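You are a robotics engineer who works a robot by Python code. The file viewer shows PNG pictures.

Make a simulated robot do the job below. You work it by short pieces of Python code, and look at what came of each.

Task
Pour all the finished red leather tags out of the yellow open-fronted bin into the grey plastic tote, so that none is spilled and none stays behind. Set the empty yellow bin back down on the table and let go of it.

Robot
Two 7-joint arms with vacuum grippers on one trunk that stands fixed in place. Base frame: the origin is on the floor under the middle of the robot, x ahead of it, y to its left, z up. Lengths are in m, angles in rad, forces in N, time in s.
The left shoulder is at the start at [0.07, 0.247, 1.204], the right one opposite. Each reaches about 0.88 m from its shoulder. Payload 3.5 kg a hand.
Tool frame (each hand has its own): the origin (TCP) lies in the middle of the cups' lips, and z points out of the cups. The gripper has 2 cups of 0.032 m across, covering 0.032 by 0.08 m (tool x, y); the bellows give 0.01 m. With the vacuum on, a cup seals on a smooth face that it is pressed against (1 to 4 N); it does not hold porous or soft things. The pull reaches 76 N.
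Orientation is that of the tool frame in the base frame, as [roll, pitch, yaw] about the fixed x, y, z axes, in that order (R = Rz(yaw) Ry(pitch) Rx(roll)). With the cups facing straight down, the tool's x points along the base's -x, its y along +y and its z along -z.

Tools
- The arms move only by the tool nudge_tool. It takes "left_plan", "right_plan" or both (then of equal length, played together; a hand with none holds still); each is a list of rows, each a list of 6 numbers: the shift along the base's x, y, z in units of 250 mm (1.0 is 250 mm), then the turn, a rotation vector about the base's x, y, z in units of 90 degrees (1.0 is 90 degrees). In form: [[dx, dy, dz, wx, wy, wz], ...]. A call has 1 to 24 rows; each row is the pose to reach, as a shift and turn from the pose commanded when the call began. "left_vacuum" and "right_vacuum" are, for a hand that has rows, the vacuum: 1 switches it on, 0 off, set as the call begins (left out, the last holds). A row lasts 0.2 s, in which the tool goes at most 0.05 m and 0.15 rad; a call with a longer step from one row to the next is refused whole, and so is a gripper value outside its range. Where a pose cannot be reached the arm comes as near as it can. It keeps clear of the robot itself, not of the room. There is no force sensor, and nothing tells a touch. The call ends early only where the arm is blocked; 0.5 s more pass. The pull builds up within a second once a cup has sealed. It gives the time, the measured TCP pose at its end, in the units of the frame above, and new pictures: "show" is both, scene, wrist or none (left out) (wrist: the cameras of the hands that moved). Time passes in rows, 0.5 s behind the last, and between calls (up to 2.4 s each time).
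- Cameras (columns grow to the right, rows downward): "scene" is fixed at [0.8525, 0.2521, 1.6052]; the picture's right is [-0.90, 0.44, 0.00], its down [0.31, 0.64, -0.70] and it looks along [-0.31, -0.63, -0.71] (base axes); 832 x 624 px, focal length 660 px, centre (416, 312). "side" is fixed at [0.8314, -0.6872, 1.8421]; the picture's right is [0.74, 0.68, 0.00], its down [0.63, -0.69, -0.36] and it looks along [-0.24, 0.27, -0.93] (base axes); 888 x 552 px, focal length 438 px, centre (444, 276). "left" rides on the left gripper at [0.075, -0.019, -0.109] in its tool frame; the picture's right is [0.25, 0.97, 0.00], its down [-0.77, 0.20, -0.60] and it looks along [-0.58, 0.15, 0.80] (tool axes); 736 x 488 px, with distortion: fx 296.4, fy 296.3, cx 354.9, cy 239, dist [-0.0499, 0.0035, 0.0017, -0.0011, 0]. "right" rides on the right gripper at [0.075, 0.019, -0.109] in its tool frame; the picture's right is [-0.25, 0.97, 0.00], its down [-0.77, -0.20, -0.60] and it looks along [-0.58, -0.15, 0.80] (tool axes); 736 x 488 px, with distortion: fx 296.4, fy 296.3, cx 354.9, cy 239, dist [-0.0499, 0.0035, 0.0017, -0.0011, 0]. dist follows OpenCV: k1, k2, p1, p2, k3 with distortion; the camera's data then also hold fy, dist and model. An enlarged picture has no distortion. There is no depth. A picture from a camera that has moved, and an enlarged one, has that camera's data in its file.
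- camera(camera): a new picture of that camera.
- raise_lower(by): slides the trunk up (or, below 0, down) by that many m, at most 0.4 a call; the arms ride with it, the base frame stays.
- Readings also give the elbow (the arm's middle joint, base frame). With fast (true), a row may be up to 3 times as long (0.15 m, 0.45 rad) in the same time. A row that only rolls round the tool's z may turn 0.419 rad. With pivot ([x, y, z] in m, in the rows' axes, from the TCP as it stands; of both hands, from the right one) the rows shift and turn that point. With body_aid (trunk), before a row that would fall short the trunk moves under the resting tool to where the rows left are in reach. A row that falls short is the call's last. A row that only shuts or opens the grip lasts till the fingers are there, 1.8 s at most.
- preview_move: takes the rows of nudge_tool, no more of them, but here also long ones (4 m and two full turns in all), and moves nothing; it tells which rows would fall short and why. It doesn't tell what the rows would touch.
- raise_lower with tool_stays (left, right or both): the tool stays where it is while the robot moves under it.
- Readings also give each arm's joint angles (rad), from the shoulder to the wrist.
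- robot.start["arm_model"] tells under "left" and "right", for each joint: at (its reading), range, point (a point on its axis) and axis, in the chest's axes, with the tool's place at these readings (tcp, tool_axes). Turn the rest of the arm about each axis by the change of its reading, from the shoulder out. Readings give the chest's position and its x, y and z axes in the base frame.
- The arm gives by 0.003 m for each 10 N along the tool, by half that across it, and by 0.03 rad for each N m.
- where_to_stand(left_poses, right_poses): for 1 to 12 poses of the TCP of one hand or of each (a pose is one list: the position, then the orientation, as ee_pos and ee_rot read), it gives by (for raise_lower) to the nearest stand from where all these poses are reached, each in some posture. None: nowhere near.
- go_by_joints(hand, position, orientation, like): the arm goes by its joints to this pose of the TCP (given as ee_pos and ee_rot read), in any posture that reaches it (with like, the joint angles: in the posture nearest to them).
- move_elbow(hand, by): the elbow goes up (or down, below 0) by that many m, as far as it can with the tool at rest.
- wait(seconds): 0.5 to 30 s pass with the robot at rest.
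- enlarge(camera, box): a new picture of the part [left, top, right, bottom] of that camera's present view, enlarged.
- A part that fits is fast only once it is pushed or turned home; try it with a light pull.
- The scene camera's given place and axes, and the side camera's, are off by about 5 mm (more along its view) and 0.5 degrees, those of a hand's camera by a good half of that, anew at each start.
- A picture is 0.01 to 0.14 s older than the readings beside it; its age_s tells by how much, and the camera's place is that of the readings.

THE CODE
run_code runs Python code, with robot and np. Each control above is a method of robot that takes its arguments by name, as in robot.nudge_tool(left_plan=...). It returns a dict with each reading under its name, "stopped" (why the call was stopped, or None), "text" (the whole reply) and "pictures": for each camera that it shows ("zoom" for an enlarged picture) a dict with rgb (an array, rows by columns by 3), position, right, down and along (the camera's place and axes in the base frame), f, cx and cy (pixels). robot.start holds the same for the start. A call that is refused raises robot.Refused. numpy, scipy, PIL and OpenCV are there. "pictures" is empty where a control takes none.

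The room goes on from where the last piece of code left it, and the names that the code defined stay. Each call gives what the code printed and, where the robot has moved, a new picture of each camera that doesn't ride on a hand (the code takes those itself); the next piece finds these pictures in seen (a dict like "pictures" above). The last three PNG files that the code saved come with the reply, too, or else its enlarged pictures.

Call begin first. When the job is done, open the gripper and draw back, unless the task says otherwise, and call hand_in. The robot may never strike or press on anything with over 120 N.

Request:
begin()

```text
The code runs in /workdir/runs/start0.
clock: 0.0
left_ee_pos: [0.458, -0.0151, 1.1619]
left_ee_rot: [-3.14, 0.0, -3.141]
left_joint angles: [2.541, -0.068, 0.972, 1.677, 0.782, -0.895, 0.239]
left_elbow: [0.2851, 0.196, 1.4857]
right_ee_pos: [0.4244, -0.4692, 1.1891]
right_ee_rot: [-3.138, 0.0, 3.141]
right_joint angles: [2.712, -0.012, -0.883, 1.857, -0.592, -0.93, -0.342]
right_elbow: [0.2366, -0.2649, 1.5213]
trunk travel left (down, up): [-0.7, 0.14]
chest position: [-0.0005, 0.0128, 1.2076]
chest axes: [[1.0, -0.0002, -0.0001], [0.0002, 0.9999, -0.0113], [0.0001, 0.0113, 0.9999]]
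at 0 s; pictures: scene, side
```

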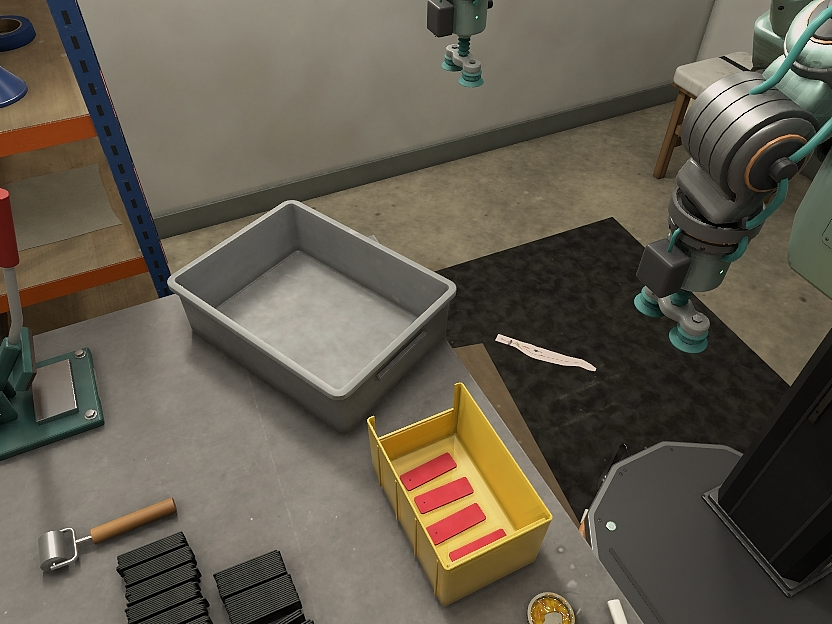

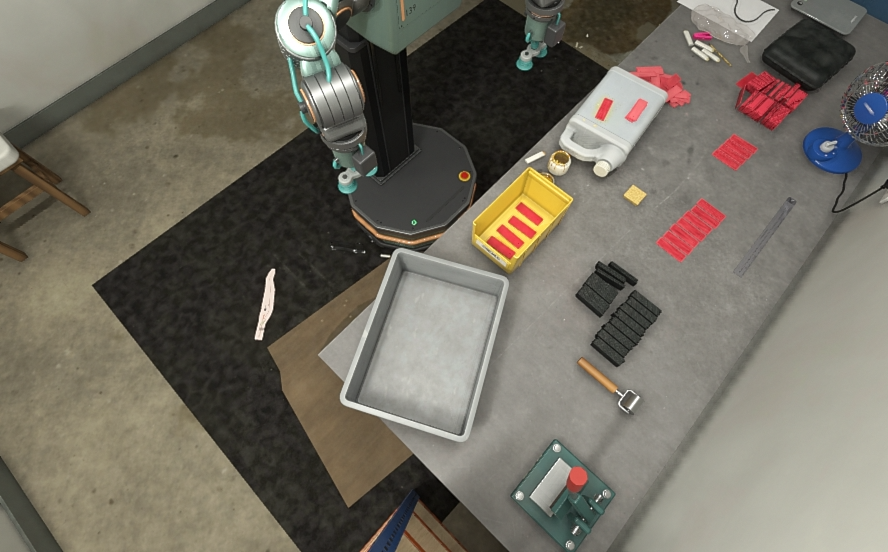

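```python
import json
from PIL import Image
print(robot.start.keys())
print(robot.start['text'])
print(robot.start['arm_model'])
for k,p in robot.start['pictures'].items():
    print(k,{a:b for a,b in p.items() if a!='rgb'})
z1=robot.enlarge(camera='scene',box=[340,360,600,620])
z2=robot.enlarge(camera='side',box=[450,140,600,290])
Image.fromarray(z1['pictures']['zoom']['rgb']).save('z1.png')
Image.fromarray(z2['pictures']['zoom']['rgb']).save('z2.png')
for z in (z1,z2): print({a:b for a,b in z['pictures']['zoom'].items() if a!='rgb'}, z['pictures']['zoom']['rgb'].shape)
l=robot.camera(camera='left')
Image.fromarray(l['pictures']['left']['rgb']).save('l.png')
print({a:b for a,b in l['pictures']['left'].items() if a!='rgb'})
```

```text
dict_keys(['stopped', 'text', 'clock', 'left_ee_pos', 'left_ee_rot', 'left_joint angles', 'left_elbow', 'right_ee_pos', 'right_ee_rot', 'right_joint angles', 'right_elbow', 'trunk travel left (down, up)', 'chest position', 'chest axes', 'pictures', 'arm_model'])
clock: 0.0
left_ee_pos: [0.458, -0.0151, 1.1619]
left_ee_rot: [-3.14, 0.0, -3.141]
left_joint angles: [2.541, -0.068, 0.972, 1.677, 0.782, -0.895, 0.239]
left_elbow: [0.2851, 0.196, 1.4857]
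right_ee_pos: [0.4244, -0.4692, 1.1891]
right_ee_rot: [-3.138, 0.0, 3.141]
right_joint angles: [2.712, -0.012, -0.883, 1.857, -0.592, -0.93, -0.342]
right_elbow: [0.2366, -0.2649, 1.5213]
trunk travel left (down, up): [-0.7, 0.14]
chest position: [-0.0005, 0.0128, 1.2076]
chest axes: [[1.0, -0.0002, -0.0001], [0.0002, 0.9999, -0.0113], [0.0001, 0.0113, 0.9999]]
{'left': {'at': [2.54033, -0.06824, 0.97128, 1.67674, 0.78278, -0.89605, 0.23824], 'range': [[-1.15192, 2.96706], [-0.40143, 2.56563], [-2.56563, 2.56563], [0.03491, 2.51327], [-1.46608, 1.46608], [-2.00713, 2.00713], [-3.00197, 3.00197]], 'point': [[0.0699, 0.1606, -0.0024], [0.0699, 0.2331, -0.0015], [0.1304, 0.2248, 0.0865], [0.285, 0.18, 0.2804], [0.3989, -0.0317, 0.1869], [0.4579, -0.045, 0.1381], [0.4579, -0.0439, 0.0831]], 'axis': [[0.0, -0.9999, -0.0113], [-0.8247, -0.0064, 0.5656], [-0.5643, 0.0776, -0.8219], [0.7026, 0.5678, -0.4288], [0.607, -0.1638, 0.7776], [-0.2363, -0.9715, -0.0202], [0.0, -0.0208, 0.9998]], 'slides': [False, False, False, False, False, False, False], 'tcp': [0.4579, -0.0411, -0.0519], 'tool_axes': [[-1.0, 0.0003, 0.0], [0.0003, 0.9998, 0.0208], [0.0, 0.0208, -0.9998]]}, 'right': {'at': [2.71277, -0.01257, -0.88383, 1.8579, -0.59184, -0.93009, -0.34139], 'range': [[-1.15192, 2.96706], [-0.40143, 2.56563], [-2.56563, 2.56563], [0.03491, 2.51327], [-1.46608, 1.46608], [-2.00713, 2.00713], [-3.00197, 3.00197]], 'point': [[0.0699, -0.1877, -0.0063], [0.0699, -0.2602, -0.0071], [0.1145, -0.26, 0.0903], [0.2365, -0.2834, 0.3096], [0.3665, -0.4794, 0.2037], [0.4252, -0.4994, 0.1569], [0.4252, -0.4984, 0.1019]], 'axis': [[0.0, -0.9999, -0.0113], [0.9095, 0.0047, -0.4157], [0.4157, 0.0022, 0.9095], [0.6999, 0.6378, -0.3214], [-0.5631, 0.2159, -0.7977], [-0.3358, -0.9418, -0.0179], [-0.0001,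 0.019, -0.9998]], 'slides': [False, False, False, False, False, False, False], 'tcp': [0.4251, -0.4958, -0.0331], 'tool_axes': [[-1.0, 0.0011, 0.0001], [0.0011, 0.9998, 0.019], [-0.0001, 0.019, -0.9998]]}}
scene {'position': array([0.8525, 0.2521, 1.6052]), 'right': array([-0.8977,  0.4406,  0.    ]), 'down': array([ 0.3129,  0.6375, -0.7041]), 'along': array([-0.3102, -0.6321, -0.7101]), 'f': 660.1, 'cx': 416.0, 'cy': 312.0, 'age_s': 0.092}
right {'position': array([ 0.3513, -0.4498,  1.2989]), 'right': array([ 0.2526,  0.9676, -0.0031]), 'down': array([ 0.7711, -0.1994,  0.6046]), 'along': array([ 0.5845, -0.1552, -0.7964]), 'f': 296.4, 'cx': 354.9, 'cy': 239.0, 'fy': 296.3, 'dist': array([-0.0499,  0.0035,  0.0017, -0.0011,  0.    ]), 'model': 'radial', 'age_s': 0.063}
left {'position': array([ 0.3839, -0.033 ,  1.2709]), 'right': array([-0.2531,  0.9674, -0.0031]), 'down': array([0.7707, 0.2037, 0.6037]), 'along': array([ 0.5846,  0.1504, -0.7972]), 'f': 296.4, 'cx': 354.9, 'cy': 239.0, 'fy': 296.3, 'dist': array([-0.0499,  0.0035,  0.0017, -0.0011,  0.    ]), 'model': 'radial', 'age_s': 0.069}
side {'position': array([ 0.8314, -0.6872,  1.8421]), 'right': array([0.737 , 0.6759, 0.    ]), 'down': array([ 0.6304, -0.6873, -0.3607]), 'along': array([-0.2438,  0.2658, -0.9327]), 'f': 438.1, 'cx': 444.0, 'cy': 276.0, 'age_s': 0.074}
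{'position': array([0.8525, 0.2521, 1.6052]), 'right': array([-0.8977,  0.4406,  0.    ]), 'down': array([ 0.3129,  0.6375, -0.7041]), 'along': array([-0.3102, -0.6321, -0.7101]), 'f': 1584.4, 'cx': 286.4, 'cy': -115.2, 'age_s': 0.092} (624, 832, 3)
{'position': array([ 0.8314, -0.6872,  1.8421]), 'right': array([0.737 , 0.6759, 0.    ]), 'down': array([ 0.6304, -0.6873, -0.3607]), 'along': array([-0.2438,  0.2658, -0.9327]), 'f': 1612.2, 'cx': 145.9, 'cy': 500.5, 'age_s': 0.074} (552, 888, 3)
{'position': array([ 0.3839, -0.033 ,  1.2709]), 'right': array([-0.2531,  0.9674, -0.0031]), 'down': array([0.7707, 0.2037, 0.6037]), 'along': array([ 0.5846,  0.1504, -0.7972]), 'f': 296.4, 'cx': 354.9, 'cy': 239.0, 'fy': 296.3, 'dist': array([-0.0499,  0.0035,  0.0017, -0.0011,  0.    ]), 'model': 'radial', 'age_s': 0.069}
at 0 s; pictures: z1.png, z2.png, l.png
```

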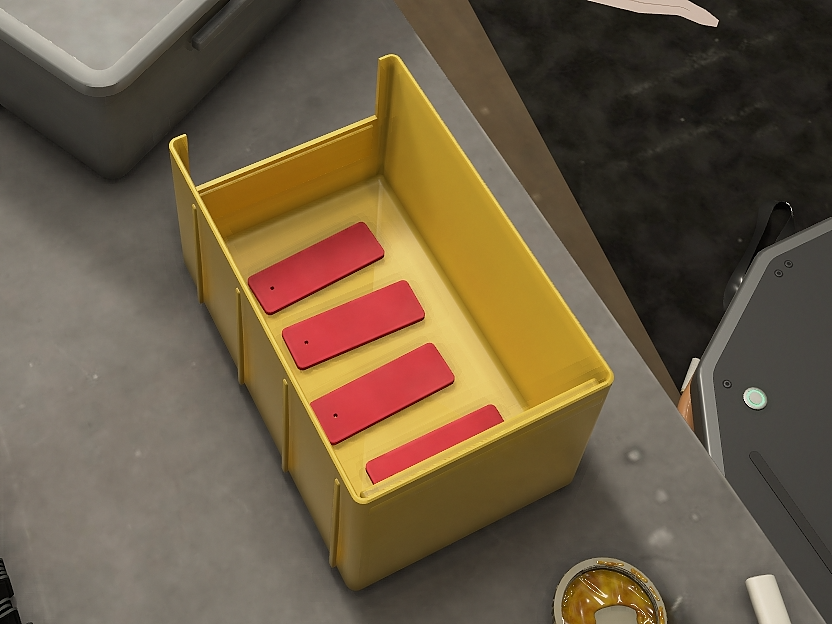

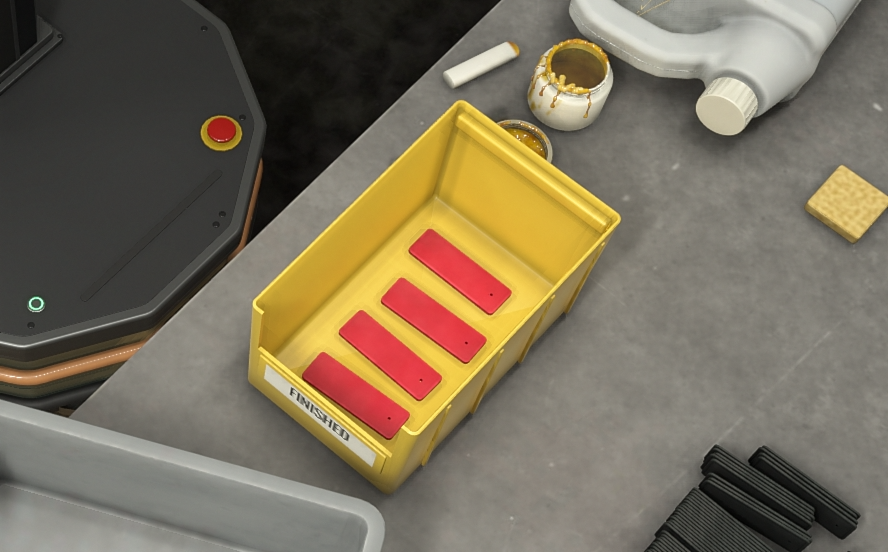

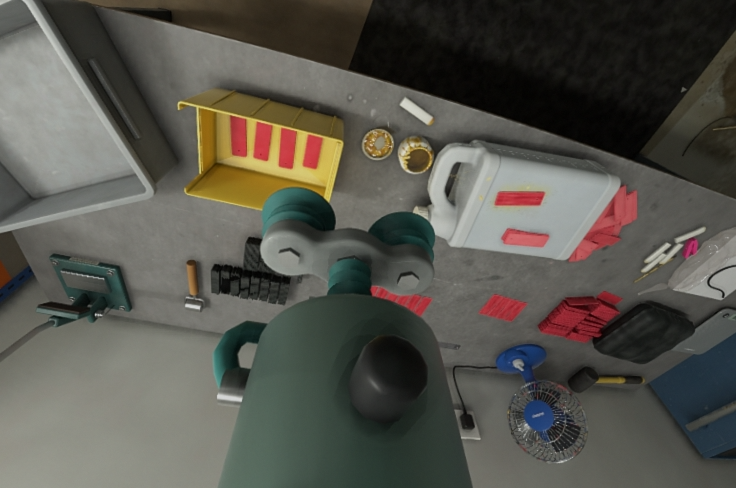

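```python
import cv2
from scipy.spatial.transform import Rotation as Rot
np.set_printoptions(precision=4,suppress=True)
def ray(p,u,v):
    if 'dist' in p:
        K=np.array([[p['f'],0,p['cx']],[0,p['fy'],p['cy']],[0,0,1]])
        x,y=cv2.undistortPoints(np.array([[[u,v]]],float),K,np.array(p['dist']))[0,0]
    else:
        x=(u-p['cx'])/p['f'];y=(v-p['cy'])/p['f']
    d=x*np.array(p['right'])+y*np.array(p['down'])+np.array(p['along'])
    return np.array(p['position']),d/np.linalg.norm(d)
def tri(*obs):
    A=np.zeros((3,3));b=np.zeros(3);rs=[]
    for p,u,v in obs:
        o,d=ray(p,u,v);M=np.eye(3)-np.outer(d,d);A+=M;b+=M@o;rs.append((o,M))
    X=np.linalg.solve(A,b)
    return X,[round(float(np.linalg.norm(M@(X-o))),4) for o,M in rs]
def onz(p,u,v,z):
    o,d=ray(p,u,v);return o+d*(z-o[2])/d[2]
def proj(p,X):
    X=np.atleast_2d(X)-np.array(p['position'])
    c=np.c_[X@p['right'],X@p['down'],X@p['along']]
    if 'dist' in p:
        K=np.array([[p['f'],0,p['cx']],[0,p['fy'],p['cy']],[0,0,1]])
        return cv2.projectPoints(c,np.zeros(3),np.zeros(3),K,np.array(p['dist']))[0][:,0]
    return np.c_[p['cx']+p['f']*c[:,0]/c[:,2],p['cy']+p['f']*c[:,1]/c[:,2]]
Z1=z1['pictures']['zoom'];Z2=z2['pictures']['zoom'];L0=l['pictures']['left']
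S0=robot.start['pictures']['scene'];D0=robot.start['pictures']['side']
for n,a,b,c in [('front near',(390,57),(255,303),(180,104)),('back near',(612,378),(460,101),(343,120)),('back far',(357,503),(620,217),None),('front far',(175,140),(409,433),(187,191)),
   ('tag1 hole',(272,288),(389,418),None),('tag2 hole',(306,342),(421,380),None),('tag3 hole',(336,415),(469,343),None),('front far bottom',(187,265),(390,492),None),('floor front near',(381,178),(276,357),None)]:
    print(n,tri((Z1,*a),(Z2,*b)))
    if c: print('   ',tri((Z1,*a),(Z2,*b),(L0,*c)))
for n,a,b in [('t near +y',(457,288),(397,249)),('t far +y',(340,398),(510,279)),('t far -y',(167,283),(467,442)),('t near -y',(291,199),(339,402))]:
    print(n,tri((S0,*a),(D0,*b)))
a=robot.enlarge(camera='left',box=[140,60,380,240])
Image.fromarray(a['pictures']['zoom']['rgb']).save('a.png')
r=robot.camera(camera='right')
Image.fromarray(r['pictures']['right']['rgb']).save('r.png')
b=robot.enlarge(camera='scene',box=[150,180,490,440])
Image.fromarray(b['pictures']['zoom']['rgb']).save('b.png')
```

```text
front near (array([ 0.5347, -0.2517,  0.8634]), [0.0019, 0.0019])
    (array([ 0.5317, -0.2476,  0.8548]), [0.0086, 0.0015, 0.0085])
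back near (array([ 0.5323, -0.0241,  0.8571]), [0.0004, 0.0004])
    (array([ 0.5179, -0.0216,  0.8369]), [0.0117, 0.0131, 0.0159])
back far (array([ 0.6771, -0.0242,  0.8571]), [0.002, 0.002])
front far (array([ 0.6729, -0.2545,  0.8609]), [0.0018, 0.0018])
    (array([ 0.6709, -0.2498,  0.8513]), [0.0095, 0.0014, 0.0095])
tag1 hole (array([ 0.6359, -0.2051,  0.7474]), [0.002, 0.002])
tag2 hole (array([ 0.6334, -0.1643,  0.7463]), [0.0018, 0.0018])
tag3 hole (array([ 0.6397, -0.1156,  0.7466]), [0.0007, 0.0007])
front far bottom (array([ 0.6736, -0.2471,  0.7394]), [0.0027, 0.0027])
floor front near (array([ 0.5466, -0.2331,  0.7695]), [0.0016, 0.0016])
t near +y (array([ 0.4408, -0.4327,  0.8587]), [0.0001, 0.0001])
t far +y (array([ 0.6972, -0.3059,  0.8593]), [0.0008, 0.0008])
t far -y (array([ 0.8654, -0.6498,  0.8638]), [0.0031, 0.0031])
t near -y (array([ 0.6093, -0.7752,  0.871 ]), [0.0019, 0.0019])
at 0 s; pictures: a.png, r.png, b.png
```

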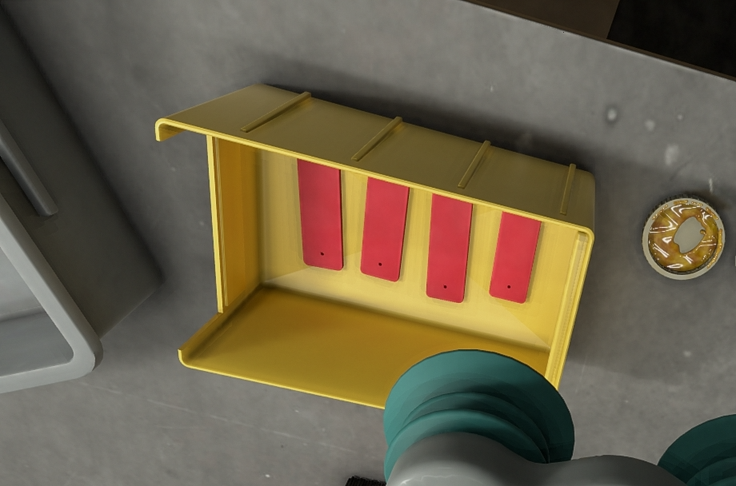

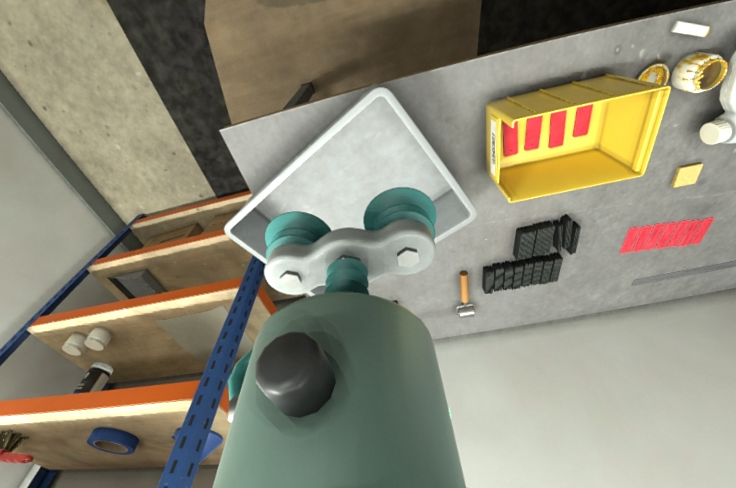

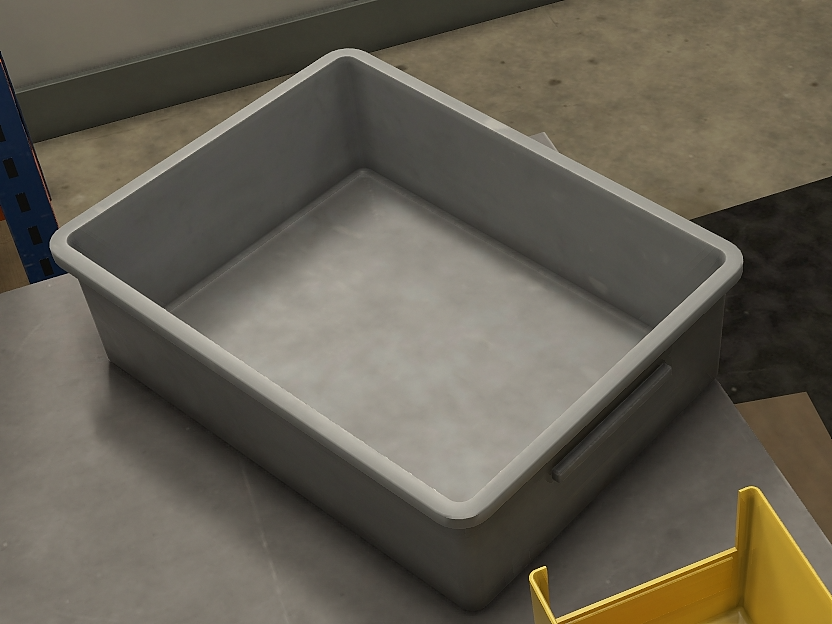

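```python
A0=a['pictures']['zoom'];B0=b['pictures']['zoom'];R0=r['pictures']['right']
print('corners 3 views')
print(tri((Z1,390,57),(Z2,255,303),(A0,158,122)))
print(tri((Z1,612,378),(Z2,460,101),(A0,593,229)))
print(tri((Z1,173,142),(Z2,415,434),(A0,181,363)))
for i,(s,d,w) in enumerate([((272,288),(389,418),(324,254)),((306,342),(421,380),(380,264)),((336,415),(469,343),(445,286))]):
    print('hole',tri((Z1,*s),(Z2,*d),(A0,*w)))
print('table corner',tri((B0,545,132),(D0,318,354),(R0,220,130)))
for uv in [(450,347),(560,495),(640,620)]: print('edge',onz(S0,*uv,0.74))
def onx(p,u,v,x):
    o,d=ray(p,u,v);return o+d*(x-o[0])/d[0]
for uv in [(243,129),(308,94),(355,158),(400,118),(461,186),(488,142),(562,213),(573,165),(258,85),(594,174)]:
    print(uv,onx(A0,*uv,0.532))
for uv in [(194,206),(200,303),(238,289),(241,384),(285,381),(285,472),(336,481),(332,566)]:
    print(uv,onx(Z1,*uv,0.678))
AM=robot.start['arm_model']
def fk(hand,q,chest=None,axes=None):
    m=AM[hand];T=np.eye(4);pts=[]
    for i in range(7):
        ax=np.array(m['axis'][i]);ax=ax/np.linalg.norm(ax);p=np.array(m['point'][i])
        pts.append((T@np.r_[p,1])[:3])
        Ri=Rot.from_rotvec(ax*(q[i]-m['at'][i])).as_matrix()
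        Ti=np.eye(4);Ti[:3,:3]=Ri;Ti[:3,3]=p-Ri@p;T=T@Ti
    P=(T@np.r_[m['tcp'],1])[:3];R=T[:3,:3]@np.array(m['tool_axes']).T
    C=np.array(robot.start['chest position'] if chest is None else chest);X=np.array(robot.start['chest axes'] if axes is None else axes).T
    return C+X@P,X@R,np.array([C+X@p for p in pts])
print(fk('right',robot.start['right_joint angles']))
def rpy(R): return Rot.from_matrix(R).as_euler('xyz').tolist()
Rg1=np.array([[0,-1,0],[0,0,-1],[1,0,0]],float).T  # camera toward -y
Rg2=np.array([[0,1,0],[0,0,1],[1,0,0]],float).T  # camera toward +y
for Rg in (Rg1,Rg2):
    poses=[[0.45,-0.138,0.80]+rpy(Rg),[0.535,-0.138,0.80]+rpy(Rg),[0.535,-0.138,1.0]+rpy(Rg)]
    for ang in (0,60,120,160):
        poses.append([0.58,-0.52,1.0]+rpy(Rot.from_euler('z',20,degrees=True).as_matrix()@Rot.from_euler('x',ang,degrees=True).as_matrix()@Rg))
    print(robot.where_to_stand(right_poses=poses)['text'])
```

```text
corners 3 views
(array([ 0.5312, -0.2482,  0.8546]), [0.0084, 0.0013, 0.0078])
(array([ 0.5289, -0.0202,  0.8517]), [0.0059, 0.0013, 0.0063])
(array([ 0.6737, -0.2493,  0.8537]), [0.0079, 0.0005, 0.0077])
hole (array([ 0.6334, -0.2006,  0.7385]), [0.0087, 0.0011, 0.0087])
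hole (array([ 0.6308, -0.1601,  0.7383]), [0.0079, 0.0007, 0.0077])
hole (array([ 0.6365, -0.1117,  0.7381]), [0.0073, 0.0011, 0.0072])
table corner (array([ 0.4536, -0.7429,  0.7464]), [0.0082, 0.0003, 0.0085])
edge [ 0.4591 -0.4142  0.74  ]
edge [ 0.4518 -0.0912  0.74  ]
edge [0.462  0.0979 0.74  ]
(243, 129) [ 0.532  -0.2129  0.8183]
(308, 94) [ 0.532  -0.2109  0.7169]
(355, 158) [ 0.532  -0.1525  0.8176]
(400, 118) [ 0.532  -0.1517  0.7144]
(461, 186) [ 0.532  -0.0927  0.8179]
(488, 142) [ 0.532  -0.0922  0.7144]
(562, 213) [ 0.532  -0.0332  0.8188]
(573, 165) [ 0.532  -0.0327  0.714 ]
(258, 85) [ 0.532  -0.2387  0.7272]
(594, 174) [ 0.532  -0.0174  0.7219]
(194, 206) [ 0.678  -0.2223  0.8397]
(200, 303) [ 0.678  -0.2244  0.7301]
(238, 289) [ 0.678  -0.1631  0.8402]
(241, 384) [ 0.678  -0.1646  0.7304]
(285, 381) [ 0.678  -0.1052  0.8371]
(285, 472) [ 0.678  -0.1053  0.7292]
(336, 481) [ 0.678  -0.0473  0.8338]
(332, 566) [ 0.678  -0.0469  0.7281]
(array([ 0.4249, -0.4833,  1.1798]), array([[-1.    , -0.0002, -0.0003],
       [-0.0002,  0.9999,  0.008 ],
       [ 0.0003,  0.008 , -0.9999]]), array([[ 0.0694, -0.175 ,  1.2034],
       [ 0.0693, -0.2475,  1.2034],
       [ 0.114 , -0.2462,  1.3008],
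       [ 0.2362, -0.2673,  1.5202],
       [ 0.3663, -0.4644,  1.4164],
       [ 0.425 , -0.4848,  1.3698],
       [ 0.425 , -0.4845,  1.3148]]))
by: 0.0
by: 0.0
at 0 s; pictures: scene, side
```

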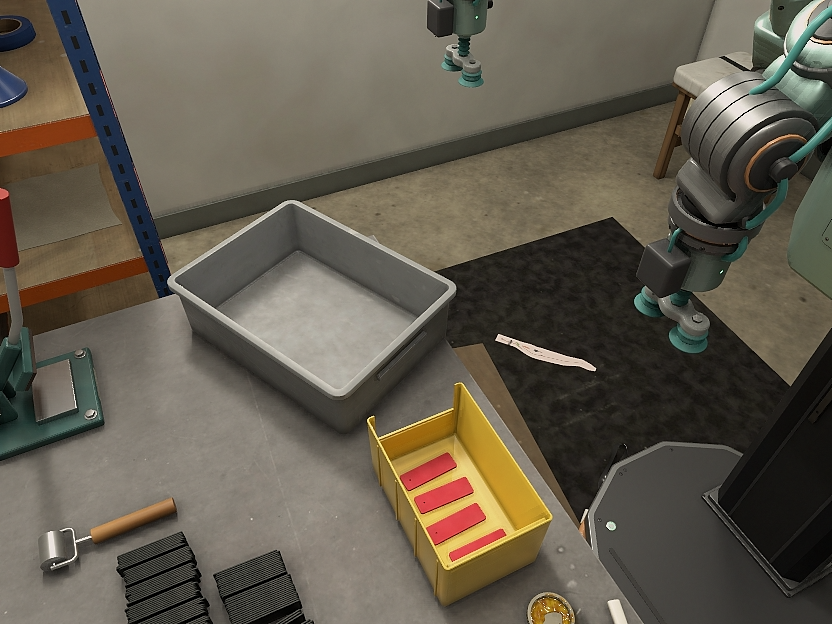

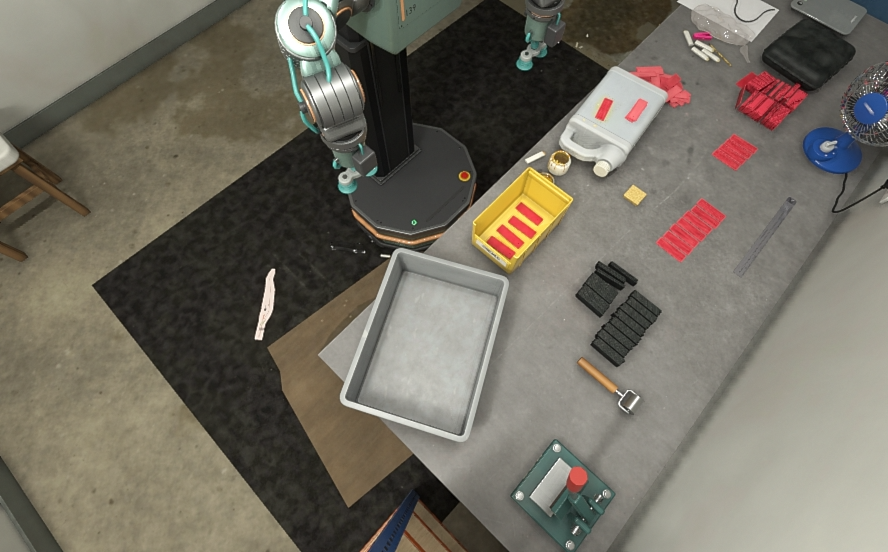

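```python
from scipy.optimize import least_squares
rng=np.array(AM['right']['range'])
def ik(hand,P,R,q0,dz=0,w=0.02):
    C=np.array(robot.start['chest position'])+[0,0,dz]
    def f(q):
        p,Rr,_=fk(hand,q,C)
        return np.r_[(p-P)*10,Rot.from_matrix(Rr@R.T).as_rotvec()*2,w*(q-q0)]
    s=least_squares(f,np.clip(q0,rng[:,0]+.03,rng[:,1]-.03),bounds=(rng[:,0]+.02,rng[:,1]-.02))
    return s.x,np.linalg.norm(s.fun[:6]),fk(hand,s.x,C)[2]
rs=np.random.default_rng(0)
for dz in (0,-0.15):
  for nm,Rg in (('cam -y',Rg1),('cam +y',Rg2)):
    print(dz,nm)
    for k in range(6):
        q0=rs.uniform(rng[:,0],rng[:,1])
        q,e,pts=ik('right',np.array([0.535,-0.13,0.795]),Rg,q0,dz,0.002)
        if e<0.02: print('  ',q.round(2),round(e,3),'elbow',pts[3].round(2))
def rows_to(hand,P,R,cur,n=None,step=0.04,astep=0.12):
    p0=np.array(cur[0]);R0_=cur[1]
    d=np.array(P)-p0;w=Rot.from_matrix(R@R0_.T).as_rotvec()
    if n is None: n=max(1,int(np.ceil(max(np.linalg.norm(d)/step,np.linalg.norm(w)/astep))))
    return [list(np.r_[d*t/0.25,w*t/(np.pi/2)]) for t in np.arange(1,n+1)/n]
def pose(res,h): return np.array(res[h+'_ee_pos']),Rot.from_euler('xyz',res[h+'_ee_rot']).as_matrix()
cur=pose(robot.start,'right')
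for Rg in (Rg1,Rg2):
    print(robot.preview_move(right_plan=rows_to('right',[0.44,-0.135,0.82],Rg,cur,n=20))['text'])
```

```text
0 cam -y
   [ 1.4  -0.16  0.07  1.67 -0.49  1.89 -2.13] 0.0 elbow [ 0.41 -0.19  1.11]
   [ 1.4  -0.11  0.17  1.68 -0.25  1.88 -1.99] 0.0 elbow [ 0.41 -0.2   1.11]
   [ 0.51  0.4   1.45  1.51 -1.45  0.46  2.1 ] 0.0 elbow [ 0.23 -0.36  0.9 ]
   [ 1.35  0.03  0.45  1.67  0.4   1.88 -1.62] 0.0 elbow [ 0.41 -0.24  1.1 ]
   [ 1.31  0.07  0.55  1.65  0.63  1.9  -1.48] 0.0 elbow [ 0.41 -0.26  1.09]
0 cam +y
   [ 0.51  0.41  1.45  1.51 -1.45  0.46 -1.04] 0.0 elbow [ 0.23 -0.36  0.9 ]
   [-0.1   0.12  2.55  1.66 -0.6  -0.03 -1.5 ] 0.0 elbow [ 0.06 -0.27  0.85]
-0.15 cam -y
   [ 0.52  0.48  1.7   2.04 -1.45  0.57  1.59] 0.0 elbow [ 0.24 -0.38  0.77]
   [ 1.38  0.42  1.09  2.07  1.07  1.99 -1.64] 0.0 elbow [ 0.4  -0.37  0.97]
-0.15 cam +y
   [ 1.8  -0.08  0.22  2.1  -0.39  1.92  1.01] 0.0 elbow [ 0.42 -0.21  1.11]
   [ 0.52  0.48  1.7   2.04 -1.45  0.57 -1.55] 0.0 elbow [ 0.24 -0.38  0.77]
   [-0.07  0.11  2.55  2.09 -0.65  0.36 -1.77] 0.0 elbow [ 0.07 -0.27  0.7 ]
   [ 0.28  0.41  2.02  2.06 -1.18  0.48 -1.61] 0.0 elbow [ 0.18 -0.36  0.73]
right hand would fall short: row 8, 9, 10, 11, 12, 13, 14, 15, 16, 17, 18, 19, 20 (row 8: joint 4 at its end (1 is at the shoulder); short by 0.019 m and 0.087 rad; another posture of the arm reaches the last pose; with body_aid the robot looks for a place from which the rows are in reach)
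right hand would fall short: row 11, 12, 13, 14, 15 (row 11: joint 4 at its end (1 is at the shoulder); short by 0.024 m and 0.105 rad; another posture of the arm reaches the last pose; with body_aid the robot looks for a place from which the rows are in reach)
at 0 s; pictures: scene, side
```

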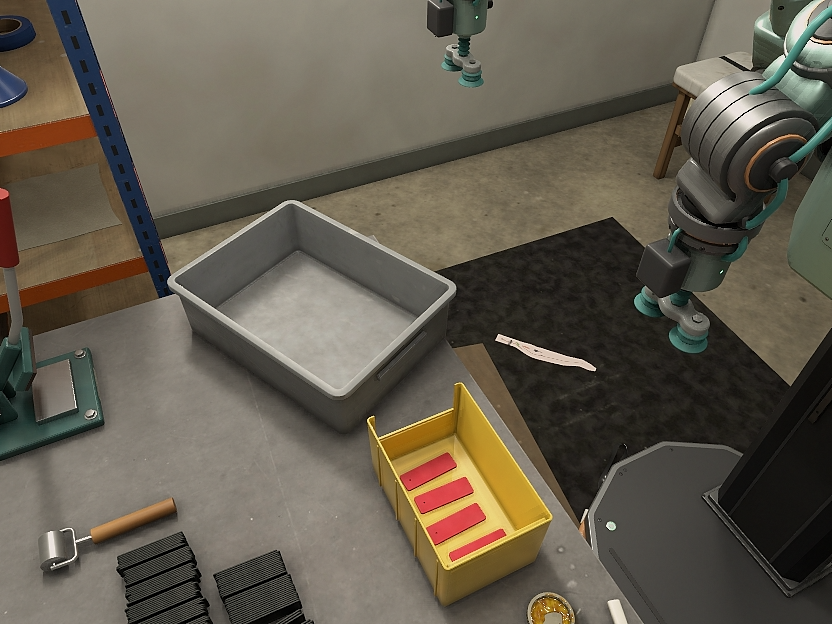

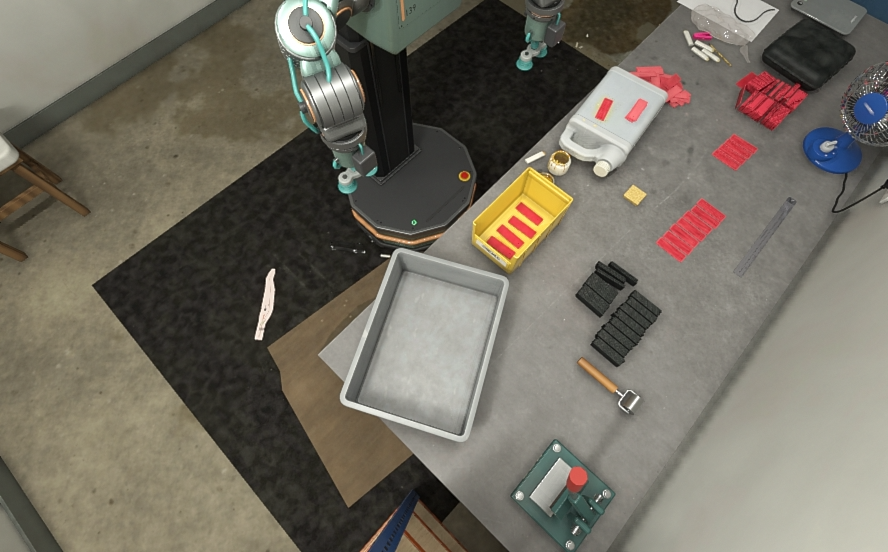

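```python
def Rz(d): return Rot.from_euler('z',d,degrees=True).as_matrix()
def Rx(d): return Rot.from_euler('x',d,degrees=True).as_matrix()
def Ry(d): return Rot.from_euler('y',d,degrees=True).as_matrix()
def sols(P,R,dz,n=25):
    out=[]
    for k in range(n):
        q0=rs.uniform(rng[:,0],rng[:,1])
        q,e,pts=ik('right',np.array(P),R,q0,dz,0.002)
        if e<0.02: out.append((q,pts[3]))
    out.sort(key=lambda s:s[0][2])
    last=None
    for q,el in out:
        if last is None or np.abs(q-last).max()>0.3:
            print('  ',q.round(2),'elbow',el.round(2));last=q
for dz in (0,):
    for nm,P,R in (('pre',[0.45,-0.135,0.80],Rg2),('lift',[0.535,-0.135,0.99],Rg2),('pour0',[0.585,-0.55,0.98],Rz(15)@Rg2),('pour150',[0.585,-0.55,0.98],Rz(15)@Rx(150)@Rg2)):
        print(dz,nm);sols(P,R,dz)
```

```text
0 pre
   [ 0.23  0.46  1.63  1.74 -1.45  0.23 -1.28] elbow [ 0.15 -0.38  0.88]
   [-0.16  0.32  2.23  1.82 -0.95 -0.01 -1.45] elbow [ 0.03 -0.34  0.86]
0 lift
   [ 1.93 -0.38 -0.1   2.18 -1.03  1.94  0.81] elbow [ 0.39 -0.12  1.29]
   [ 1.94 -0.17  0.11  2.2  -0.65  1.9   0.91] elbow [ 0.41 -0.18  1.3 ]
   [1.84 0.19 0.51 2.21 0.09 1.88 1.11] elbow [ 0.42 -0.3   1.27]
   [1.64 0.4  0.87 2.2  0.64 1.9  1.26] elbow [ 0.41 -0.37  1.21]
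   [1.34 0.52 1.3  2.18 1.17 1.96 1.39] elbow [ 0.38 -0.4   1.12]
   [ 0.51  0.47  1.8   2.16 -1.45  0.63 -1.7 ] elbow [ 0.24 -0.38  0.92]
   [-0.01  0.1   2.53  2.2  -0.71  0.49 -1.86] elbow [ 0.09 -0.27  0.85]
0 pour0
   [ 0.09  0.62 -2.55  1.5   0.87 -0.13 -1.  ] elbow [ 0.12 -0.47  0.93]
   [ 0.45  0.34 -2.06  1.36  1.44  0.3  -1.32] elbow [ 0.23 -0.39  0.92]
   [ 1.24  0.05 -1.42  1.52 -0.73  1.99  2.22] elbow [ 0.4  -0.3   1.08]
   [ 1.36  0.05 -1.2   1.57 -0.22  1.95  2.53] elbow [ 0.41 -0.3   1.12]
   [ 1.8   0.97 -0.18  1.36 -1.45  0.31  0.36] elbow [ 0.27 -0.54  1.22]
   [ 1.45  1.39  0.84  1.5  -0.86 -0.13  0.03] elbow [ 0.15 -0.59  1.17]
   [ 1.03  1.43  1.35  1.52 -0.74 -0.18 -0.04] elbow [ 0.14 -0.6   1.16]
   [ 0.18  1.39  2.4   1.54 -0.52 -0.25 -0.17] elbow [ 0.11 -0.59  1.12]
0 pour150
   [ 0.09  0.62 -2.55  1.5   0.87 -0.12  1.61] elbow [ 0.12 -0.47  0.93]
   [ 0.46  0.34 -2.04  1.36  1.45  0.31  1.29] elbow [ 0.23 -0.39  0.92]
   [ 1.24  0.05 -1.42  1.52 -0.73  1.99 -1.44] elbow [ 0.4  -0.3   1.08]
   [ 1.44  0.09 -1.01  1.57  0.22  1.95 -0.88] elbow [ 0.42 -0.31  1.14]
   [ 1.51  0.19 -0.79  1.52  0.72  1.99 -0.57] elbow [ 0.41 -0.34  1.16]
   [ 1.8   0.97 -0.18  1.36 -1.45  0.31  2.98] elbow [ 0.27 -0.54  1.22]
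   [ 0.97  1.43  1.43  1.52 -0.73 -0.18  2.57] elbow [ 0.13 -0.6   1.15]
   [ 0.65  1.43  1.81  1.53 -0.66 -0.21  2.53] elbow [ 0.12 -0.6   1.14]
   [ 0.1   1.37  2.51  1.55 -0.48 -0.26  2.42] elbow [ 0.1  -0.59  1.12]
at 0 s; pictures: none, as the robot has not moved
```

```python
q0=np.array(robot.start['right_joint angles'])
P1=np.array([0.53,-0.42,1.10])
for guess in ([0.6,0.8,1.9,2.1,-0.9,0.3,-1.0],[1.0,1.1,1.5,2.1,-1.1,0.3,-0.6]):
    q1,e,pts=ik('right',P1,Rg2,np.array(guess),0,0.005)
    print(q1.round(2),e,pts[3])
    for t in np.linspace(0,1,9):
        p,R,pts=fk('right',q0+(q1-q0)*t)
        print('   ',round(t,2),p.round(2),R[:,2].round(2),'elbow',pts[3].round(2),'wrist',pts[5].round(2))
```

```text
[ 0.65  1.59  1.95  2.3  -0.67  0.6  -0.41] 3.241143330163855e-05 [ 0.0927 -0.6051  1.1918]
    0.0 [ 0.42 -0.48  1.18] [-0.    0.01 -1.  ] elbow [ 0.24 -0.27  1.52] wrist [ 0.43 -0.48  1.37]
    0.12 [ 0.45 -0.37  1.02] [-0.1   0.34 -0.94] elbow [ 0.31 -0.33  1.46] wrist [ 0.47 -0.43  1.19]
    0.25 [ 0.44 -0.24  0.93] [-0.13  0.66 -0.74] elbow [ 0.35 -0.39  1.37] wrist [ 0.46 -0.36  1.07]
    0.38 [ 0.42 -0.13  0.91] [-0.02  0.88 -0.47] elbow [ 0.36 -0.44  1.28] wrist [ 0.43 -0.3   1.  ]
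    0.5 [ 0.45 -0.08  0.94] [ 0.23  0.95 -0.21] elbow [ 0.33 -0.49  1.21] wrist [ 0.4  -0.27  0.98]
    0.62 [ 0.49 -0.11  0.98] [ 0.54  0.84 -0.05] elbow [ 0.28 -0.53  1.15] wrist [ 0.39 -0.27  0.99]
    0.75 [ 0.53 -0.2   1.01] [ 0.8   0.59 -0.  ] elbow [ 0.21 -0.57  1.13] wrist [ 0.38 -0.32  1.01]
    0.88 [ 0.54 -0.32  1.05] [ 0.96  0.29 -0.01] elbow [ 0.15 -0.59  1.15] wrist [ 0.36 -0.37  1.05]
    1.0 [ 0.53 -0.42  1.1 ] [1. 0. 0.] elbow [ 0.09 -0.61  1.19] wrist [ 0.34 -0.42  1.1 ]
[ 1.05  1.58  1.56  2.3  -0.66  0.6  -0.42] 2.66984440863237e-05 [ 0.0917 -0.6051  1.1901]
    0.0 [ 0.42 -0.48  1.18] [-0.    0.01 -1.  ] elbow [ 0.24 -0.27  1.52] wrist [ 0.43 -0.48  1.37]
    0.12 [ 0.46 -0.39  1.04] [-0.05  0.31 -0.95] elbow [ 0.3  -0.33  1.47] wrist [ 0.47 -0.45  1.22]
    0.25 [ 0.45 -0.28  0.95] [-0.05  0.61 -0.79] elbow [ 0.33 -0.39  1.4 ] wrist [ 0.46 -0.39  1.1 ]
    0.38 [ 0.45 -0.18  0.93] [ 0.06  0.82 -0.56] elbow [ 0.34 -0.44  1.32] wrist [ 0.44 -0.34  1.03]
    0.5 [ 0.47 -0.13  0.95] [ 0.27  0.91 -0.33] elbow [ 0.33 -0.49  1.25] wrist [ 0.41 -0.3   1.01]
    0.62 [ 0.5  -0.14  0.98] [ 0.54  0.83 -0.15] elbow [ 0.28 -0.54  1.2 ] wrist [ 0.4  -0.3   1.01]
    0.75 [ 0.53 -0.21  1.02] [ 0.79  0.62 -0.05] elbow [ 0.22 -0.57  1.17] wrist [ 0.38 -0.33  1.03]
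    0.88 [ 0.55 -0.31  1.05] [ 0.95  0.32 -0.02] elbow [ 0.16 -0.59  1.17] wrist [ 0.37 -0.37  1.06]
    1.0 [ 0.53 -0.42  1.1 ] [1. 0. 0.] elbow [ 0.09 -0.61  1.19] wrist [ 0.34 -0.42  1.1 ]
at 0 s; pictures: none, as the robot has not moved
```

```python
def show(res):
    print(res['text'])
res=robot.move_elbow(hand='right',by=-0.2);show(res)
cur=pose(res,'right')
rows=rows_to('right',[0.56,-0.44,1.12],Rg2,cur,n=20)
print(robot.preview_move(right_plan=rows)['text'])
```

```text
clock: 1.3
left_ee_pos: [0.458, -0.0153, 1.1603]
left_ee_rot: [-3.138, 0.0, -3.141]
left_joint angles: [2.539, -0.068, 0.974, 1.679, 0.782, -0.894, 0.241]
left_elbow: [0.2833, 0.1946, 1.4859]
right_ee_pos: [0.4251, -0.47, 1.189]
right_ee_rot: [-3.135, -0.001, -3.141]
right_joint angles: [2.283, -0.147, -1.473, 1.756, -1.447, -0.695, -0.045]
right_elbow: [0.3411, -0.2241, 1.4355]
right hand out of reach, approached as far as the arm can: row 1
trunk travel left (down, up): [-0.7, 0.14]
chest position: [0.0008, 0.0142, 1.2094]
chest axes: [[1.0, 0.0, -0.0007], [0.0, 0.9999, -0.011], [0.0007, 0.011, 0.9999]]
every row is in reach
at 1 s; pictures: scene, side
```

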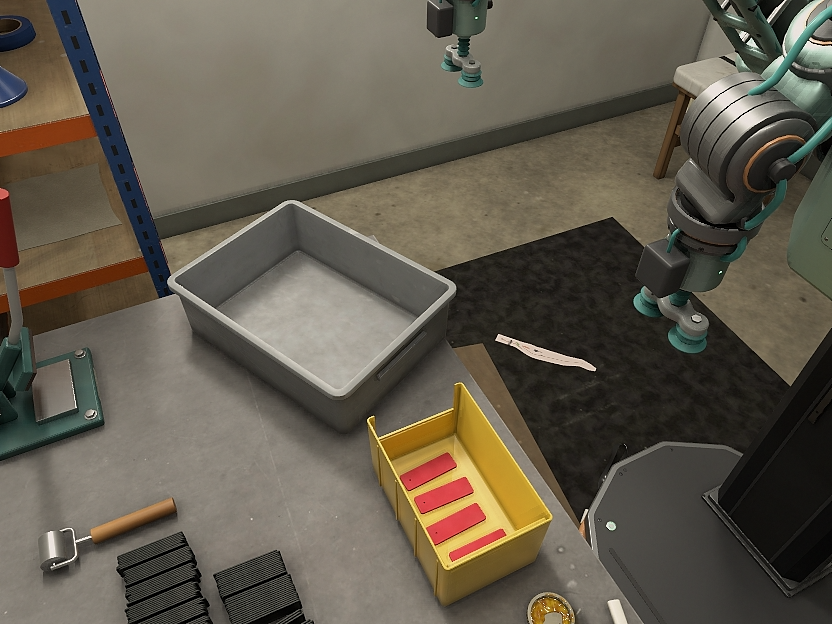

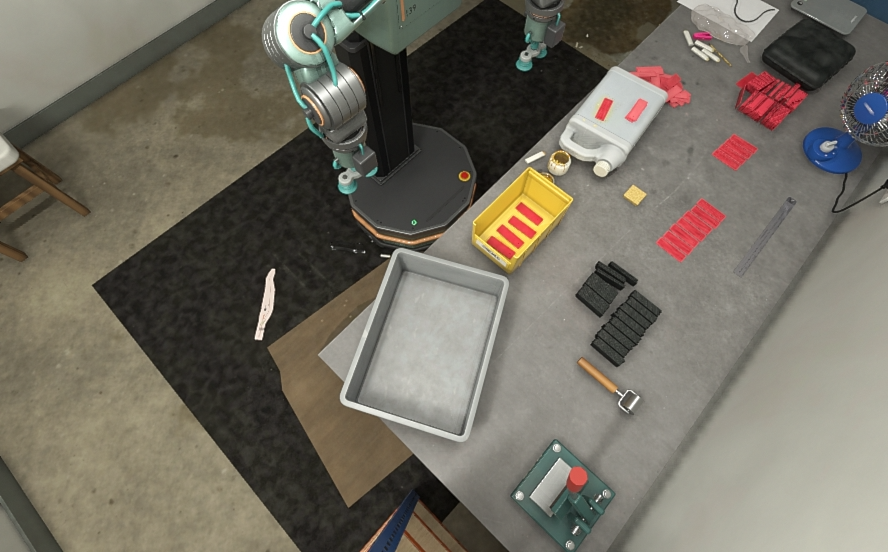

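```python
qc=np.array(res['right_joint angles'])
Rd=np.diag([-1.,1,-1])
wps=[(np.array([0.46,-0.47,1.19]),Rd,[2.6,0.7,0.1,1.7,0.5,-0.9,-0.5]),
     (np.array([0.53,-0.45,1.17]),Rot.from_rotvec(0.5*Rot.from_matrix(Rg2@Rd.T).as_rotvec()).as_matrix()@Rd,[2.0,1.2,0.7,2.0,-0.3,-0.2,-0.5]),
     (np.array([0.56,-0.44,1.12]),Rg2,[1.05,1.4,1.5,2.2,-0.7,0.5,-0.5])]
qs=[];qp=qc
for P,R,g in wps:
    q,e,pts=ik('right',P,R,np.array(g),0,0.005);qs.append(q)
    print(q.round(2),round(e,4),pts[3])
    for t in np.linspace(0,1,5):
        p,Rr,pts=fk('right',qp+(q-qp)*t)
        print('   ',round(t,2),p.round(2),Rr[:,2].round(2),'elbow',pts[3].round(2),'wrist',pts[5].round(2))
    qp=q
```

```text
[ 2.9   0.4  -0.16  1.75  0.63 -0.97 -0.81] 0.0 [ 0.1766 -0.3909  1.5141]
    0.0 [ 0.42 -0.48  1.18] [-0.  0. -1.] elbow [ 0.34 -0.23  1.43] wrist [ 0.42 -0.48  1.37]
    0.25 [ 0.44 -0.53  1.14] [ 0.   -0.04 -1.  ] elbow [ 0.31 -0.27  1.47] wrist [ 0.43 -0.52  1.33]
    0.5 [ 0.45 -0.54  1.13] [-0.01 -0.06 -1.  ] elbow [ 0.27 -0.31  1.49] wrist [ 0.45 -0.53  1.32]
    0.75 [ 0.46 -0.51  1.14] [-0.01 -0.04 -1.  ] elbow [ 0.23 -0.35  1.51] wrist [ 0.47 -0.51  1.33]
    1.0 [ 0.46 -0.47  1.19] [-0.  0. -1.] elbow [ 0.18 -0.39  1.51] wrist [ 0.46 -0.47  1.38]
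[ 2.58  1.46  0.98  1.9   1.08 -0.22 -0.36] 0.0 [ 0.1179 -0.5999  1.2483]
    0.0 [ 0.46 -0.47  1.19] [-0.  0. -1.] elbow [ 0.18 -0.39  1.51] wrist [ 0.46 -0.47  1.38]
    0.25 [ 0.5  -0.42  1.14] [ 0.11  0.15 -0.98] elbow [ 0.19 -0.46  1.46] wrist [ 0.48 -0.45  1.33]
    0.5 [ 0.52 -0.39  1.13] [ 0.26  0.29 -0.92] elbow [ 0.18 -0.53  1.4 ] wrist [ 0.47 -0.45  1.3 ]
    0.75 [ 0.54 -0.4   1.14] [ 0.46  0.37 -0.81] elbow [ 0.16 -0.57  1.32] wrist [ 0.45 -0.47  1.3 ]
    1.0 [ 0.53 -0.45  1.17] [ 0.67  0.33 -0.67] elbow [ 0.12 -0.6   1.25] wrist [ 0.4  -0.51  1.3 ]
[ 1.15  1.58  1.61  2.2  -0.46  0.57 -0.26] 0.0 [ 0.0949 -0.605   1.1932]
    0.0 [ 0.53 -0.45  1.17] [ 0.67  0.33 -0.67] elbow [ 0.12 -0.6   1.25] wrist [ 0.4  -0.51  1.3 ]
    0.25 [ 0.57 -0.42  1.15] [ 0.8   0.35 -0.49] elbow [ 0.12 -0.6   1.23] wrist [ 0.42 -0.49  1.24]
    0.5 [ 0.59 -0.4   1.14] [ 0.9   0.32 -0.29] elbow [ 0.12 -0.6   1.21] wrist [ 0.42 -0.46  1.19]
    0.75 [ 0.58 -0.41  1.13] [ 0.97  0.2  -0.11] elbow [ 0.11 -0.6   1.2 ] wrist [ 0.4  -0.45  1.15]
    1.0 [ 0.56 -0.44  1.12] [1. 0. 0.] elbow [ 0.09 -0.6   1.19] wrist [ 0.37 -0.44  1.12]
at 1 s; pictures: none, as the robot has not moved
```

```python
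for (P,R,g),q in zip(wps,qs):
    res=robot.go_by_joints(hand='right',position=P.tolist(),orientation=rpy(R),like=q.tolist())
    print(res['stopped'],res['right_ee_pos'],res['right_ee_rot'],res['right_joint angles'],res['right_elbow'])
show(res)
r=robot.camera(camera='right');R1=r['pictures']['right']
Image.fromarray(R1['rgb']).save('r.png')
```

```text
None [0.4588, -0.4698, 1.1915] [-3.138, -0.002, -3.139] [2.889, 0.396, -0.216, 1.747, 0.572, -0.972, -0.813] [0.1811, -0.3924, 1.5117]
None [0.5295, -0.449, 1.17] [2.361, 0.338, 2.354] [2.621, 1.438, 0.892, 1.881, 1.033, -0.223, -0.361] [0.1222, -0.5975, 1.2515]
None [0.5598, -0.4394, 1.1202] [1.574, 0.002, 1.573] [1.979, 1.553, 0.756, 2.176, -0.476, 0.567, -0.26] [0.1049, -0.6018, 1.1942]
clock: 11.2
left_ee_pos: [0.4565, -0.0176, 1.1615]
left_ee_rot: [-3.14, 0.002, -3.141]
left_joint angles: [2.531, -0.042, 0.951, 1.686, 0.771, -0.887, 0.22]
left_elbow: [0.2882, 0.2052, 1.4859]
right_ee_pos: [0.5598, -0.4394, 1.1202]
right_ee_rot: [1.574, 0.002, 1.573]
right_joint angles: [1.979, 1.553, 0.756, 2.176, -0.476, 0.567, -0.26]
right_elbow: [0.1049, -0.6018, 1.1942]
trunk travel left (down, up): [-0.7, 0.14]
chest position: [-0.009, 0.0005, 1.2087]
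chest axes: [[1.0, 0.0, 0.0068], [0.0, 1.0, -0.0003], [-0.0068, 0.0003, 1.0]]
at 11 s; pictures: scene, side, r.png
```

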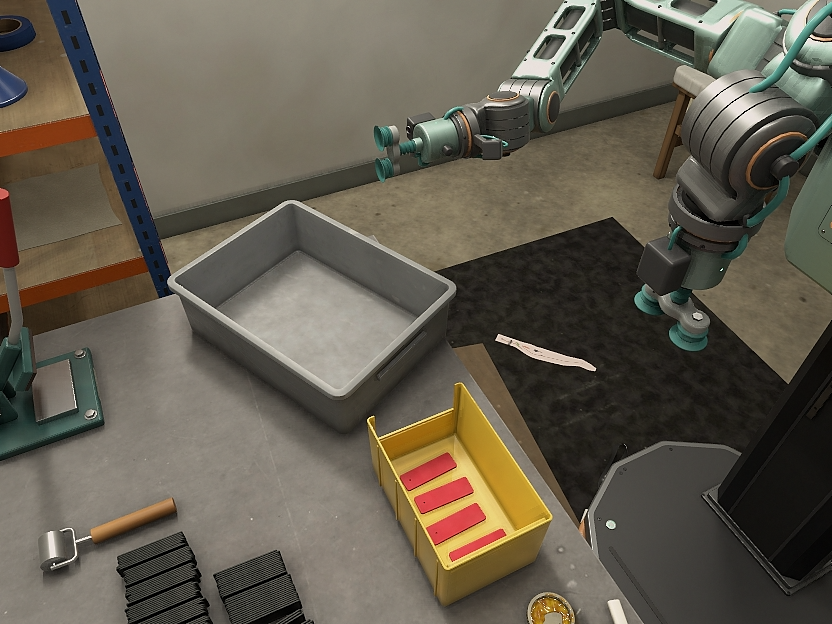

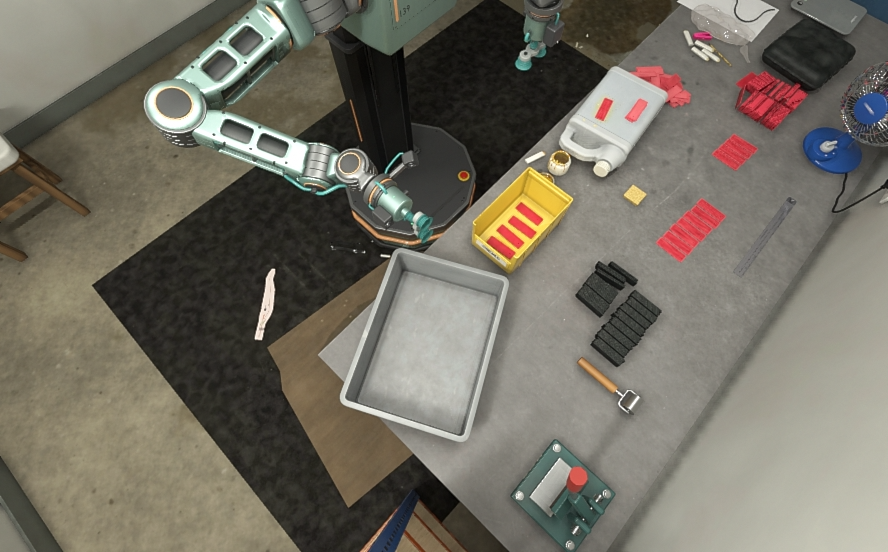

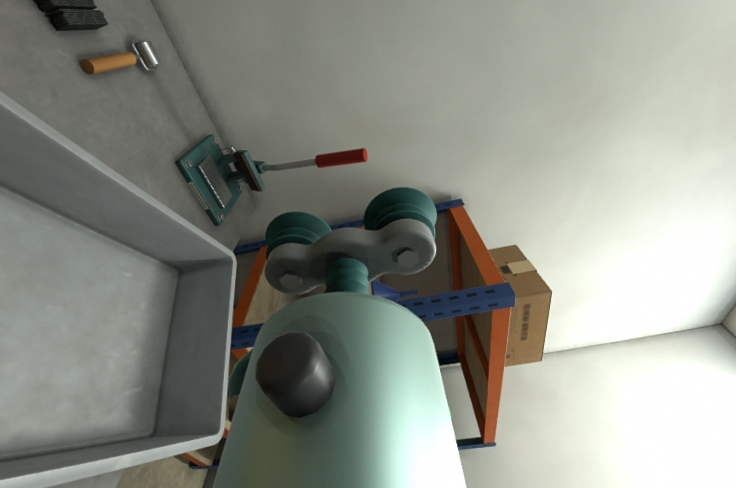

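```python
def path_rows(cur,wpl,step=0.035,astep=0.11):
    p0,R0_=cur;rows=[];pp,Rp=p0,R0_
    for P,R in wpl:
        P=np.array(P,float);w=Rot.from_matrix(R@Rp.T).as_rotvec()
        n=max(1,int(np.ceil(max(np.linalg.norm(P-pp)/step,np.linalg.norm(w)/astep))))
        for t in np.arange(1,n+1)/n:
            p=pp+(P-pp)*t;Rt=Rot.from_rotvec(w*t).as_matrix()@Rp
            rows.append([float(x) for x in np.r_[(p-p0)/0.25,Rot.from_matrix(Rt@R0_.T).as_rotvec()/(np.pi/2)]])
        pp,Rp=P,R
    return rows
CMD={'right':(np.array([0.56,-0.44,1.12]),Rg2),'left':pose(robot.start,'left')}
def brief(res,h='right'):
    print(res['clock'],res['stopped'],res[h+'_ee_pos'],res[h+'_ee_rot'],'q',res[h+'_joint angles'],'elbow',res[h+'_elbow'])
    for ln in res['text'].split('\n'):
        if not any(ln.startswith(s) for s in ('clock','left_ee','right_ee','left_j','right_j','left_el','right_el','trunk travel','chest')): print('  >',ln)
def go(h,wpl,step=0.035,astep=0.11,**kw):
    rows=path_rows(CMD[h],wpl,step,astep)
    res=robot.nudge_tool(**{h+'_plan':rows},**kw)
    CMD[h]=(np.array(wpl[-1][0],float),wpl[-1][1])
    brief(res,h)
    p,R=pose(res,h)
    e=np.linalg.norm(p-CMD[h][0])
    if e>0.006: print('!!! off by',e)
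    return res
def pv(h,wpl,step=0.06,astep=0.3):
    print(robot.preview_move(**{h+'_plan':path_rows(CMD[h],wpl,step,astep)})['text'])
pv('right',[([0.50,-0.20,0.97],Rg2),([0.46,-0.135,0.90],Rg2),([0.46,-0.135,0.80],Rg2),([0.54,-0.135,0.80],Rg2),([0.54,-0.135,0.97],Rg2)])
```

```text
every row is in reach
at 11 s; pictures: scene, side
```

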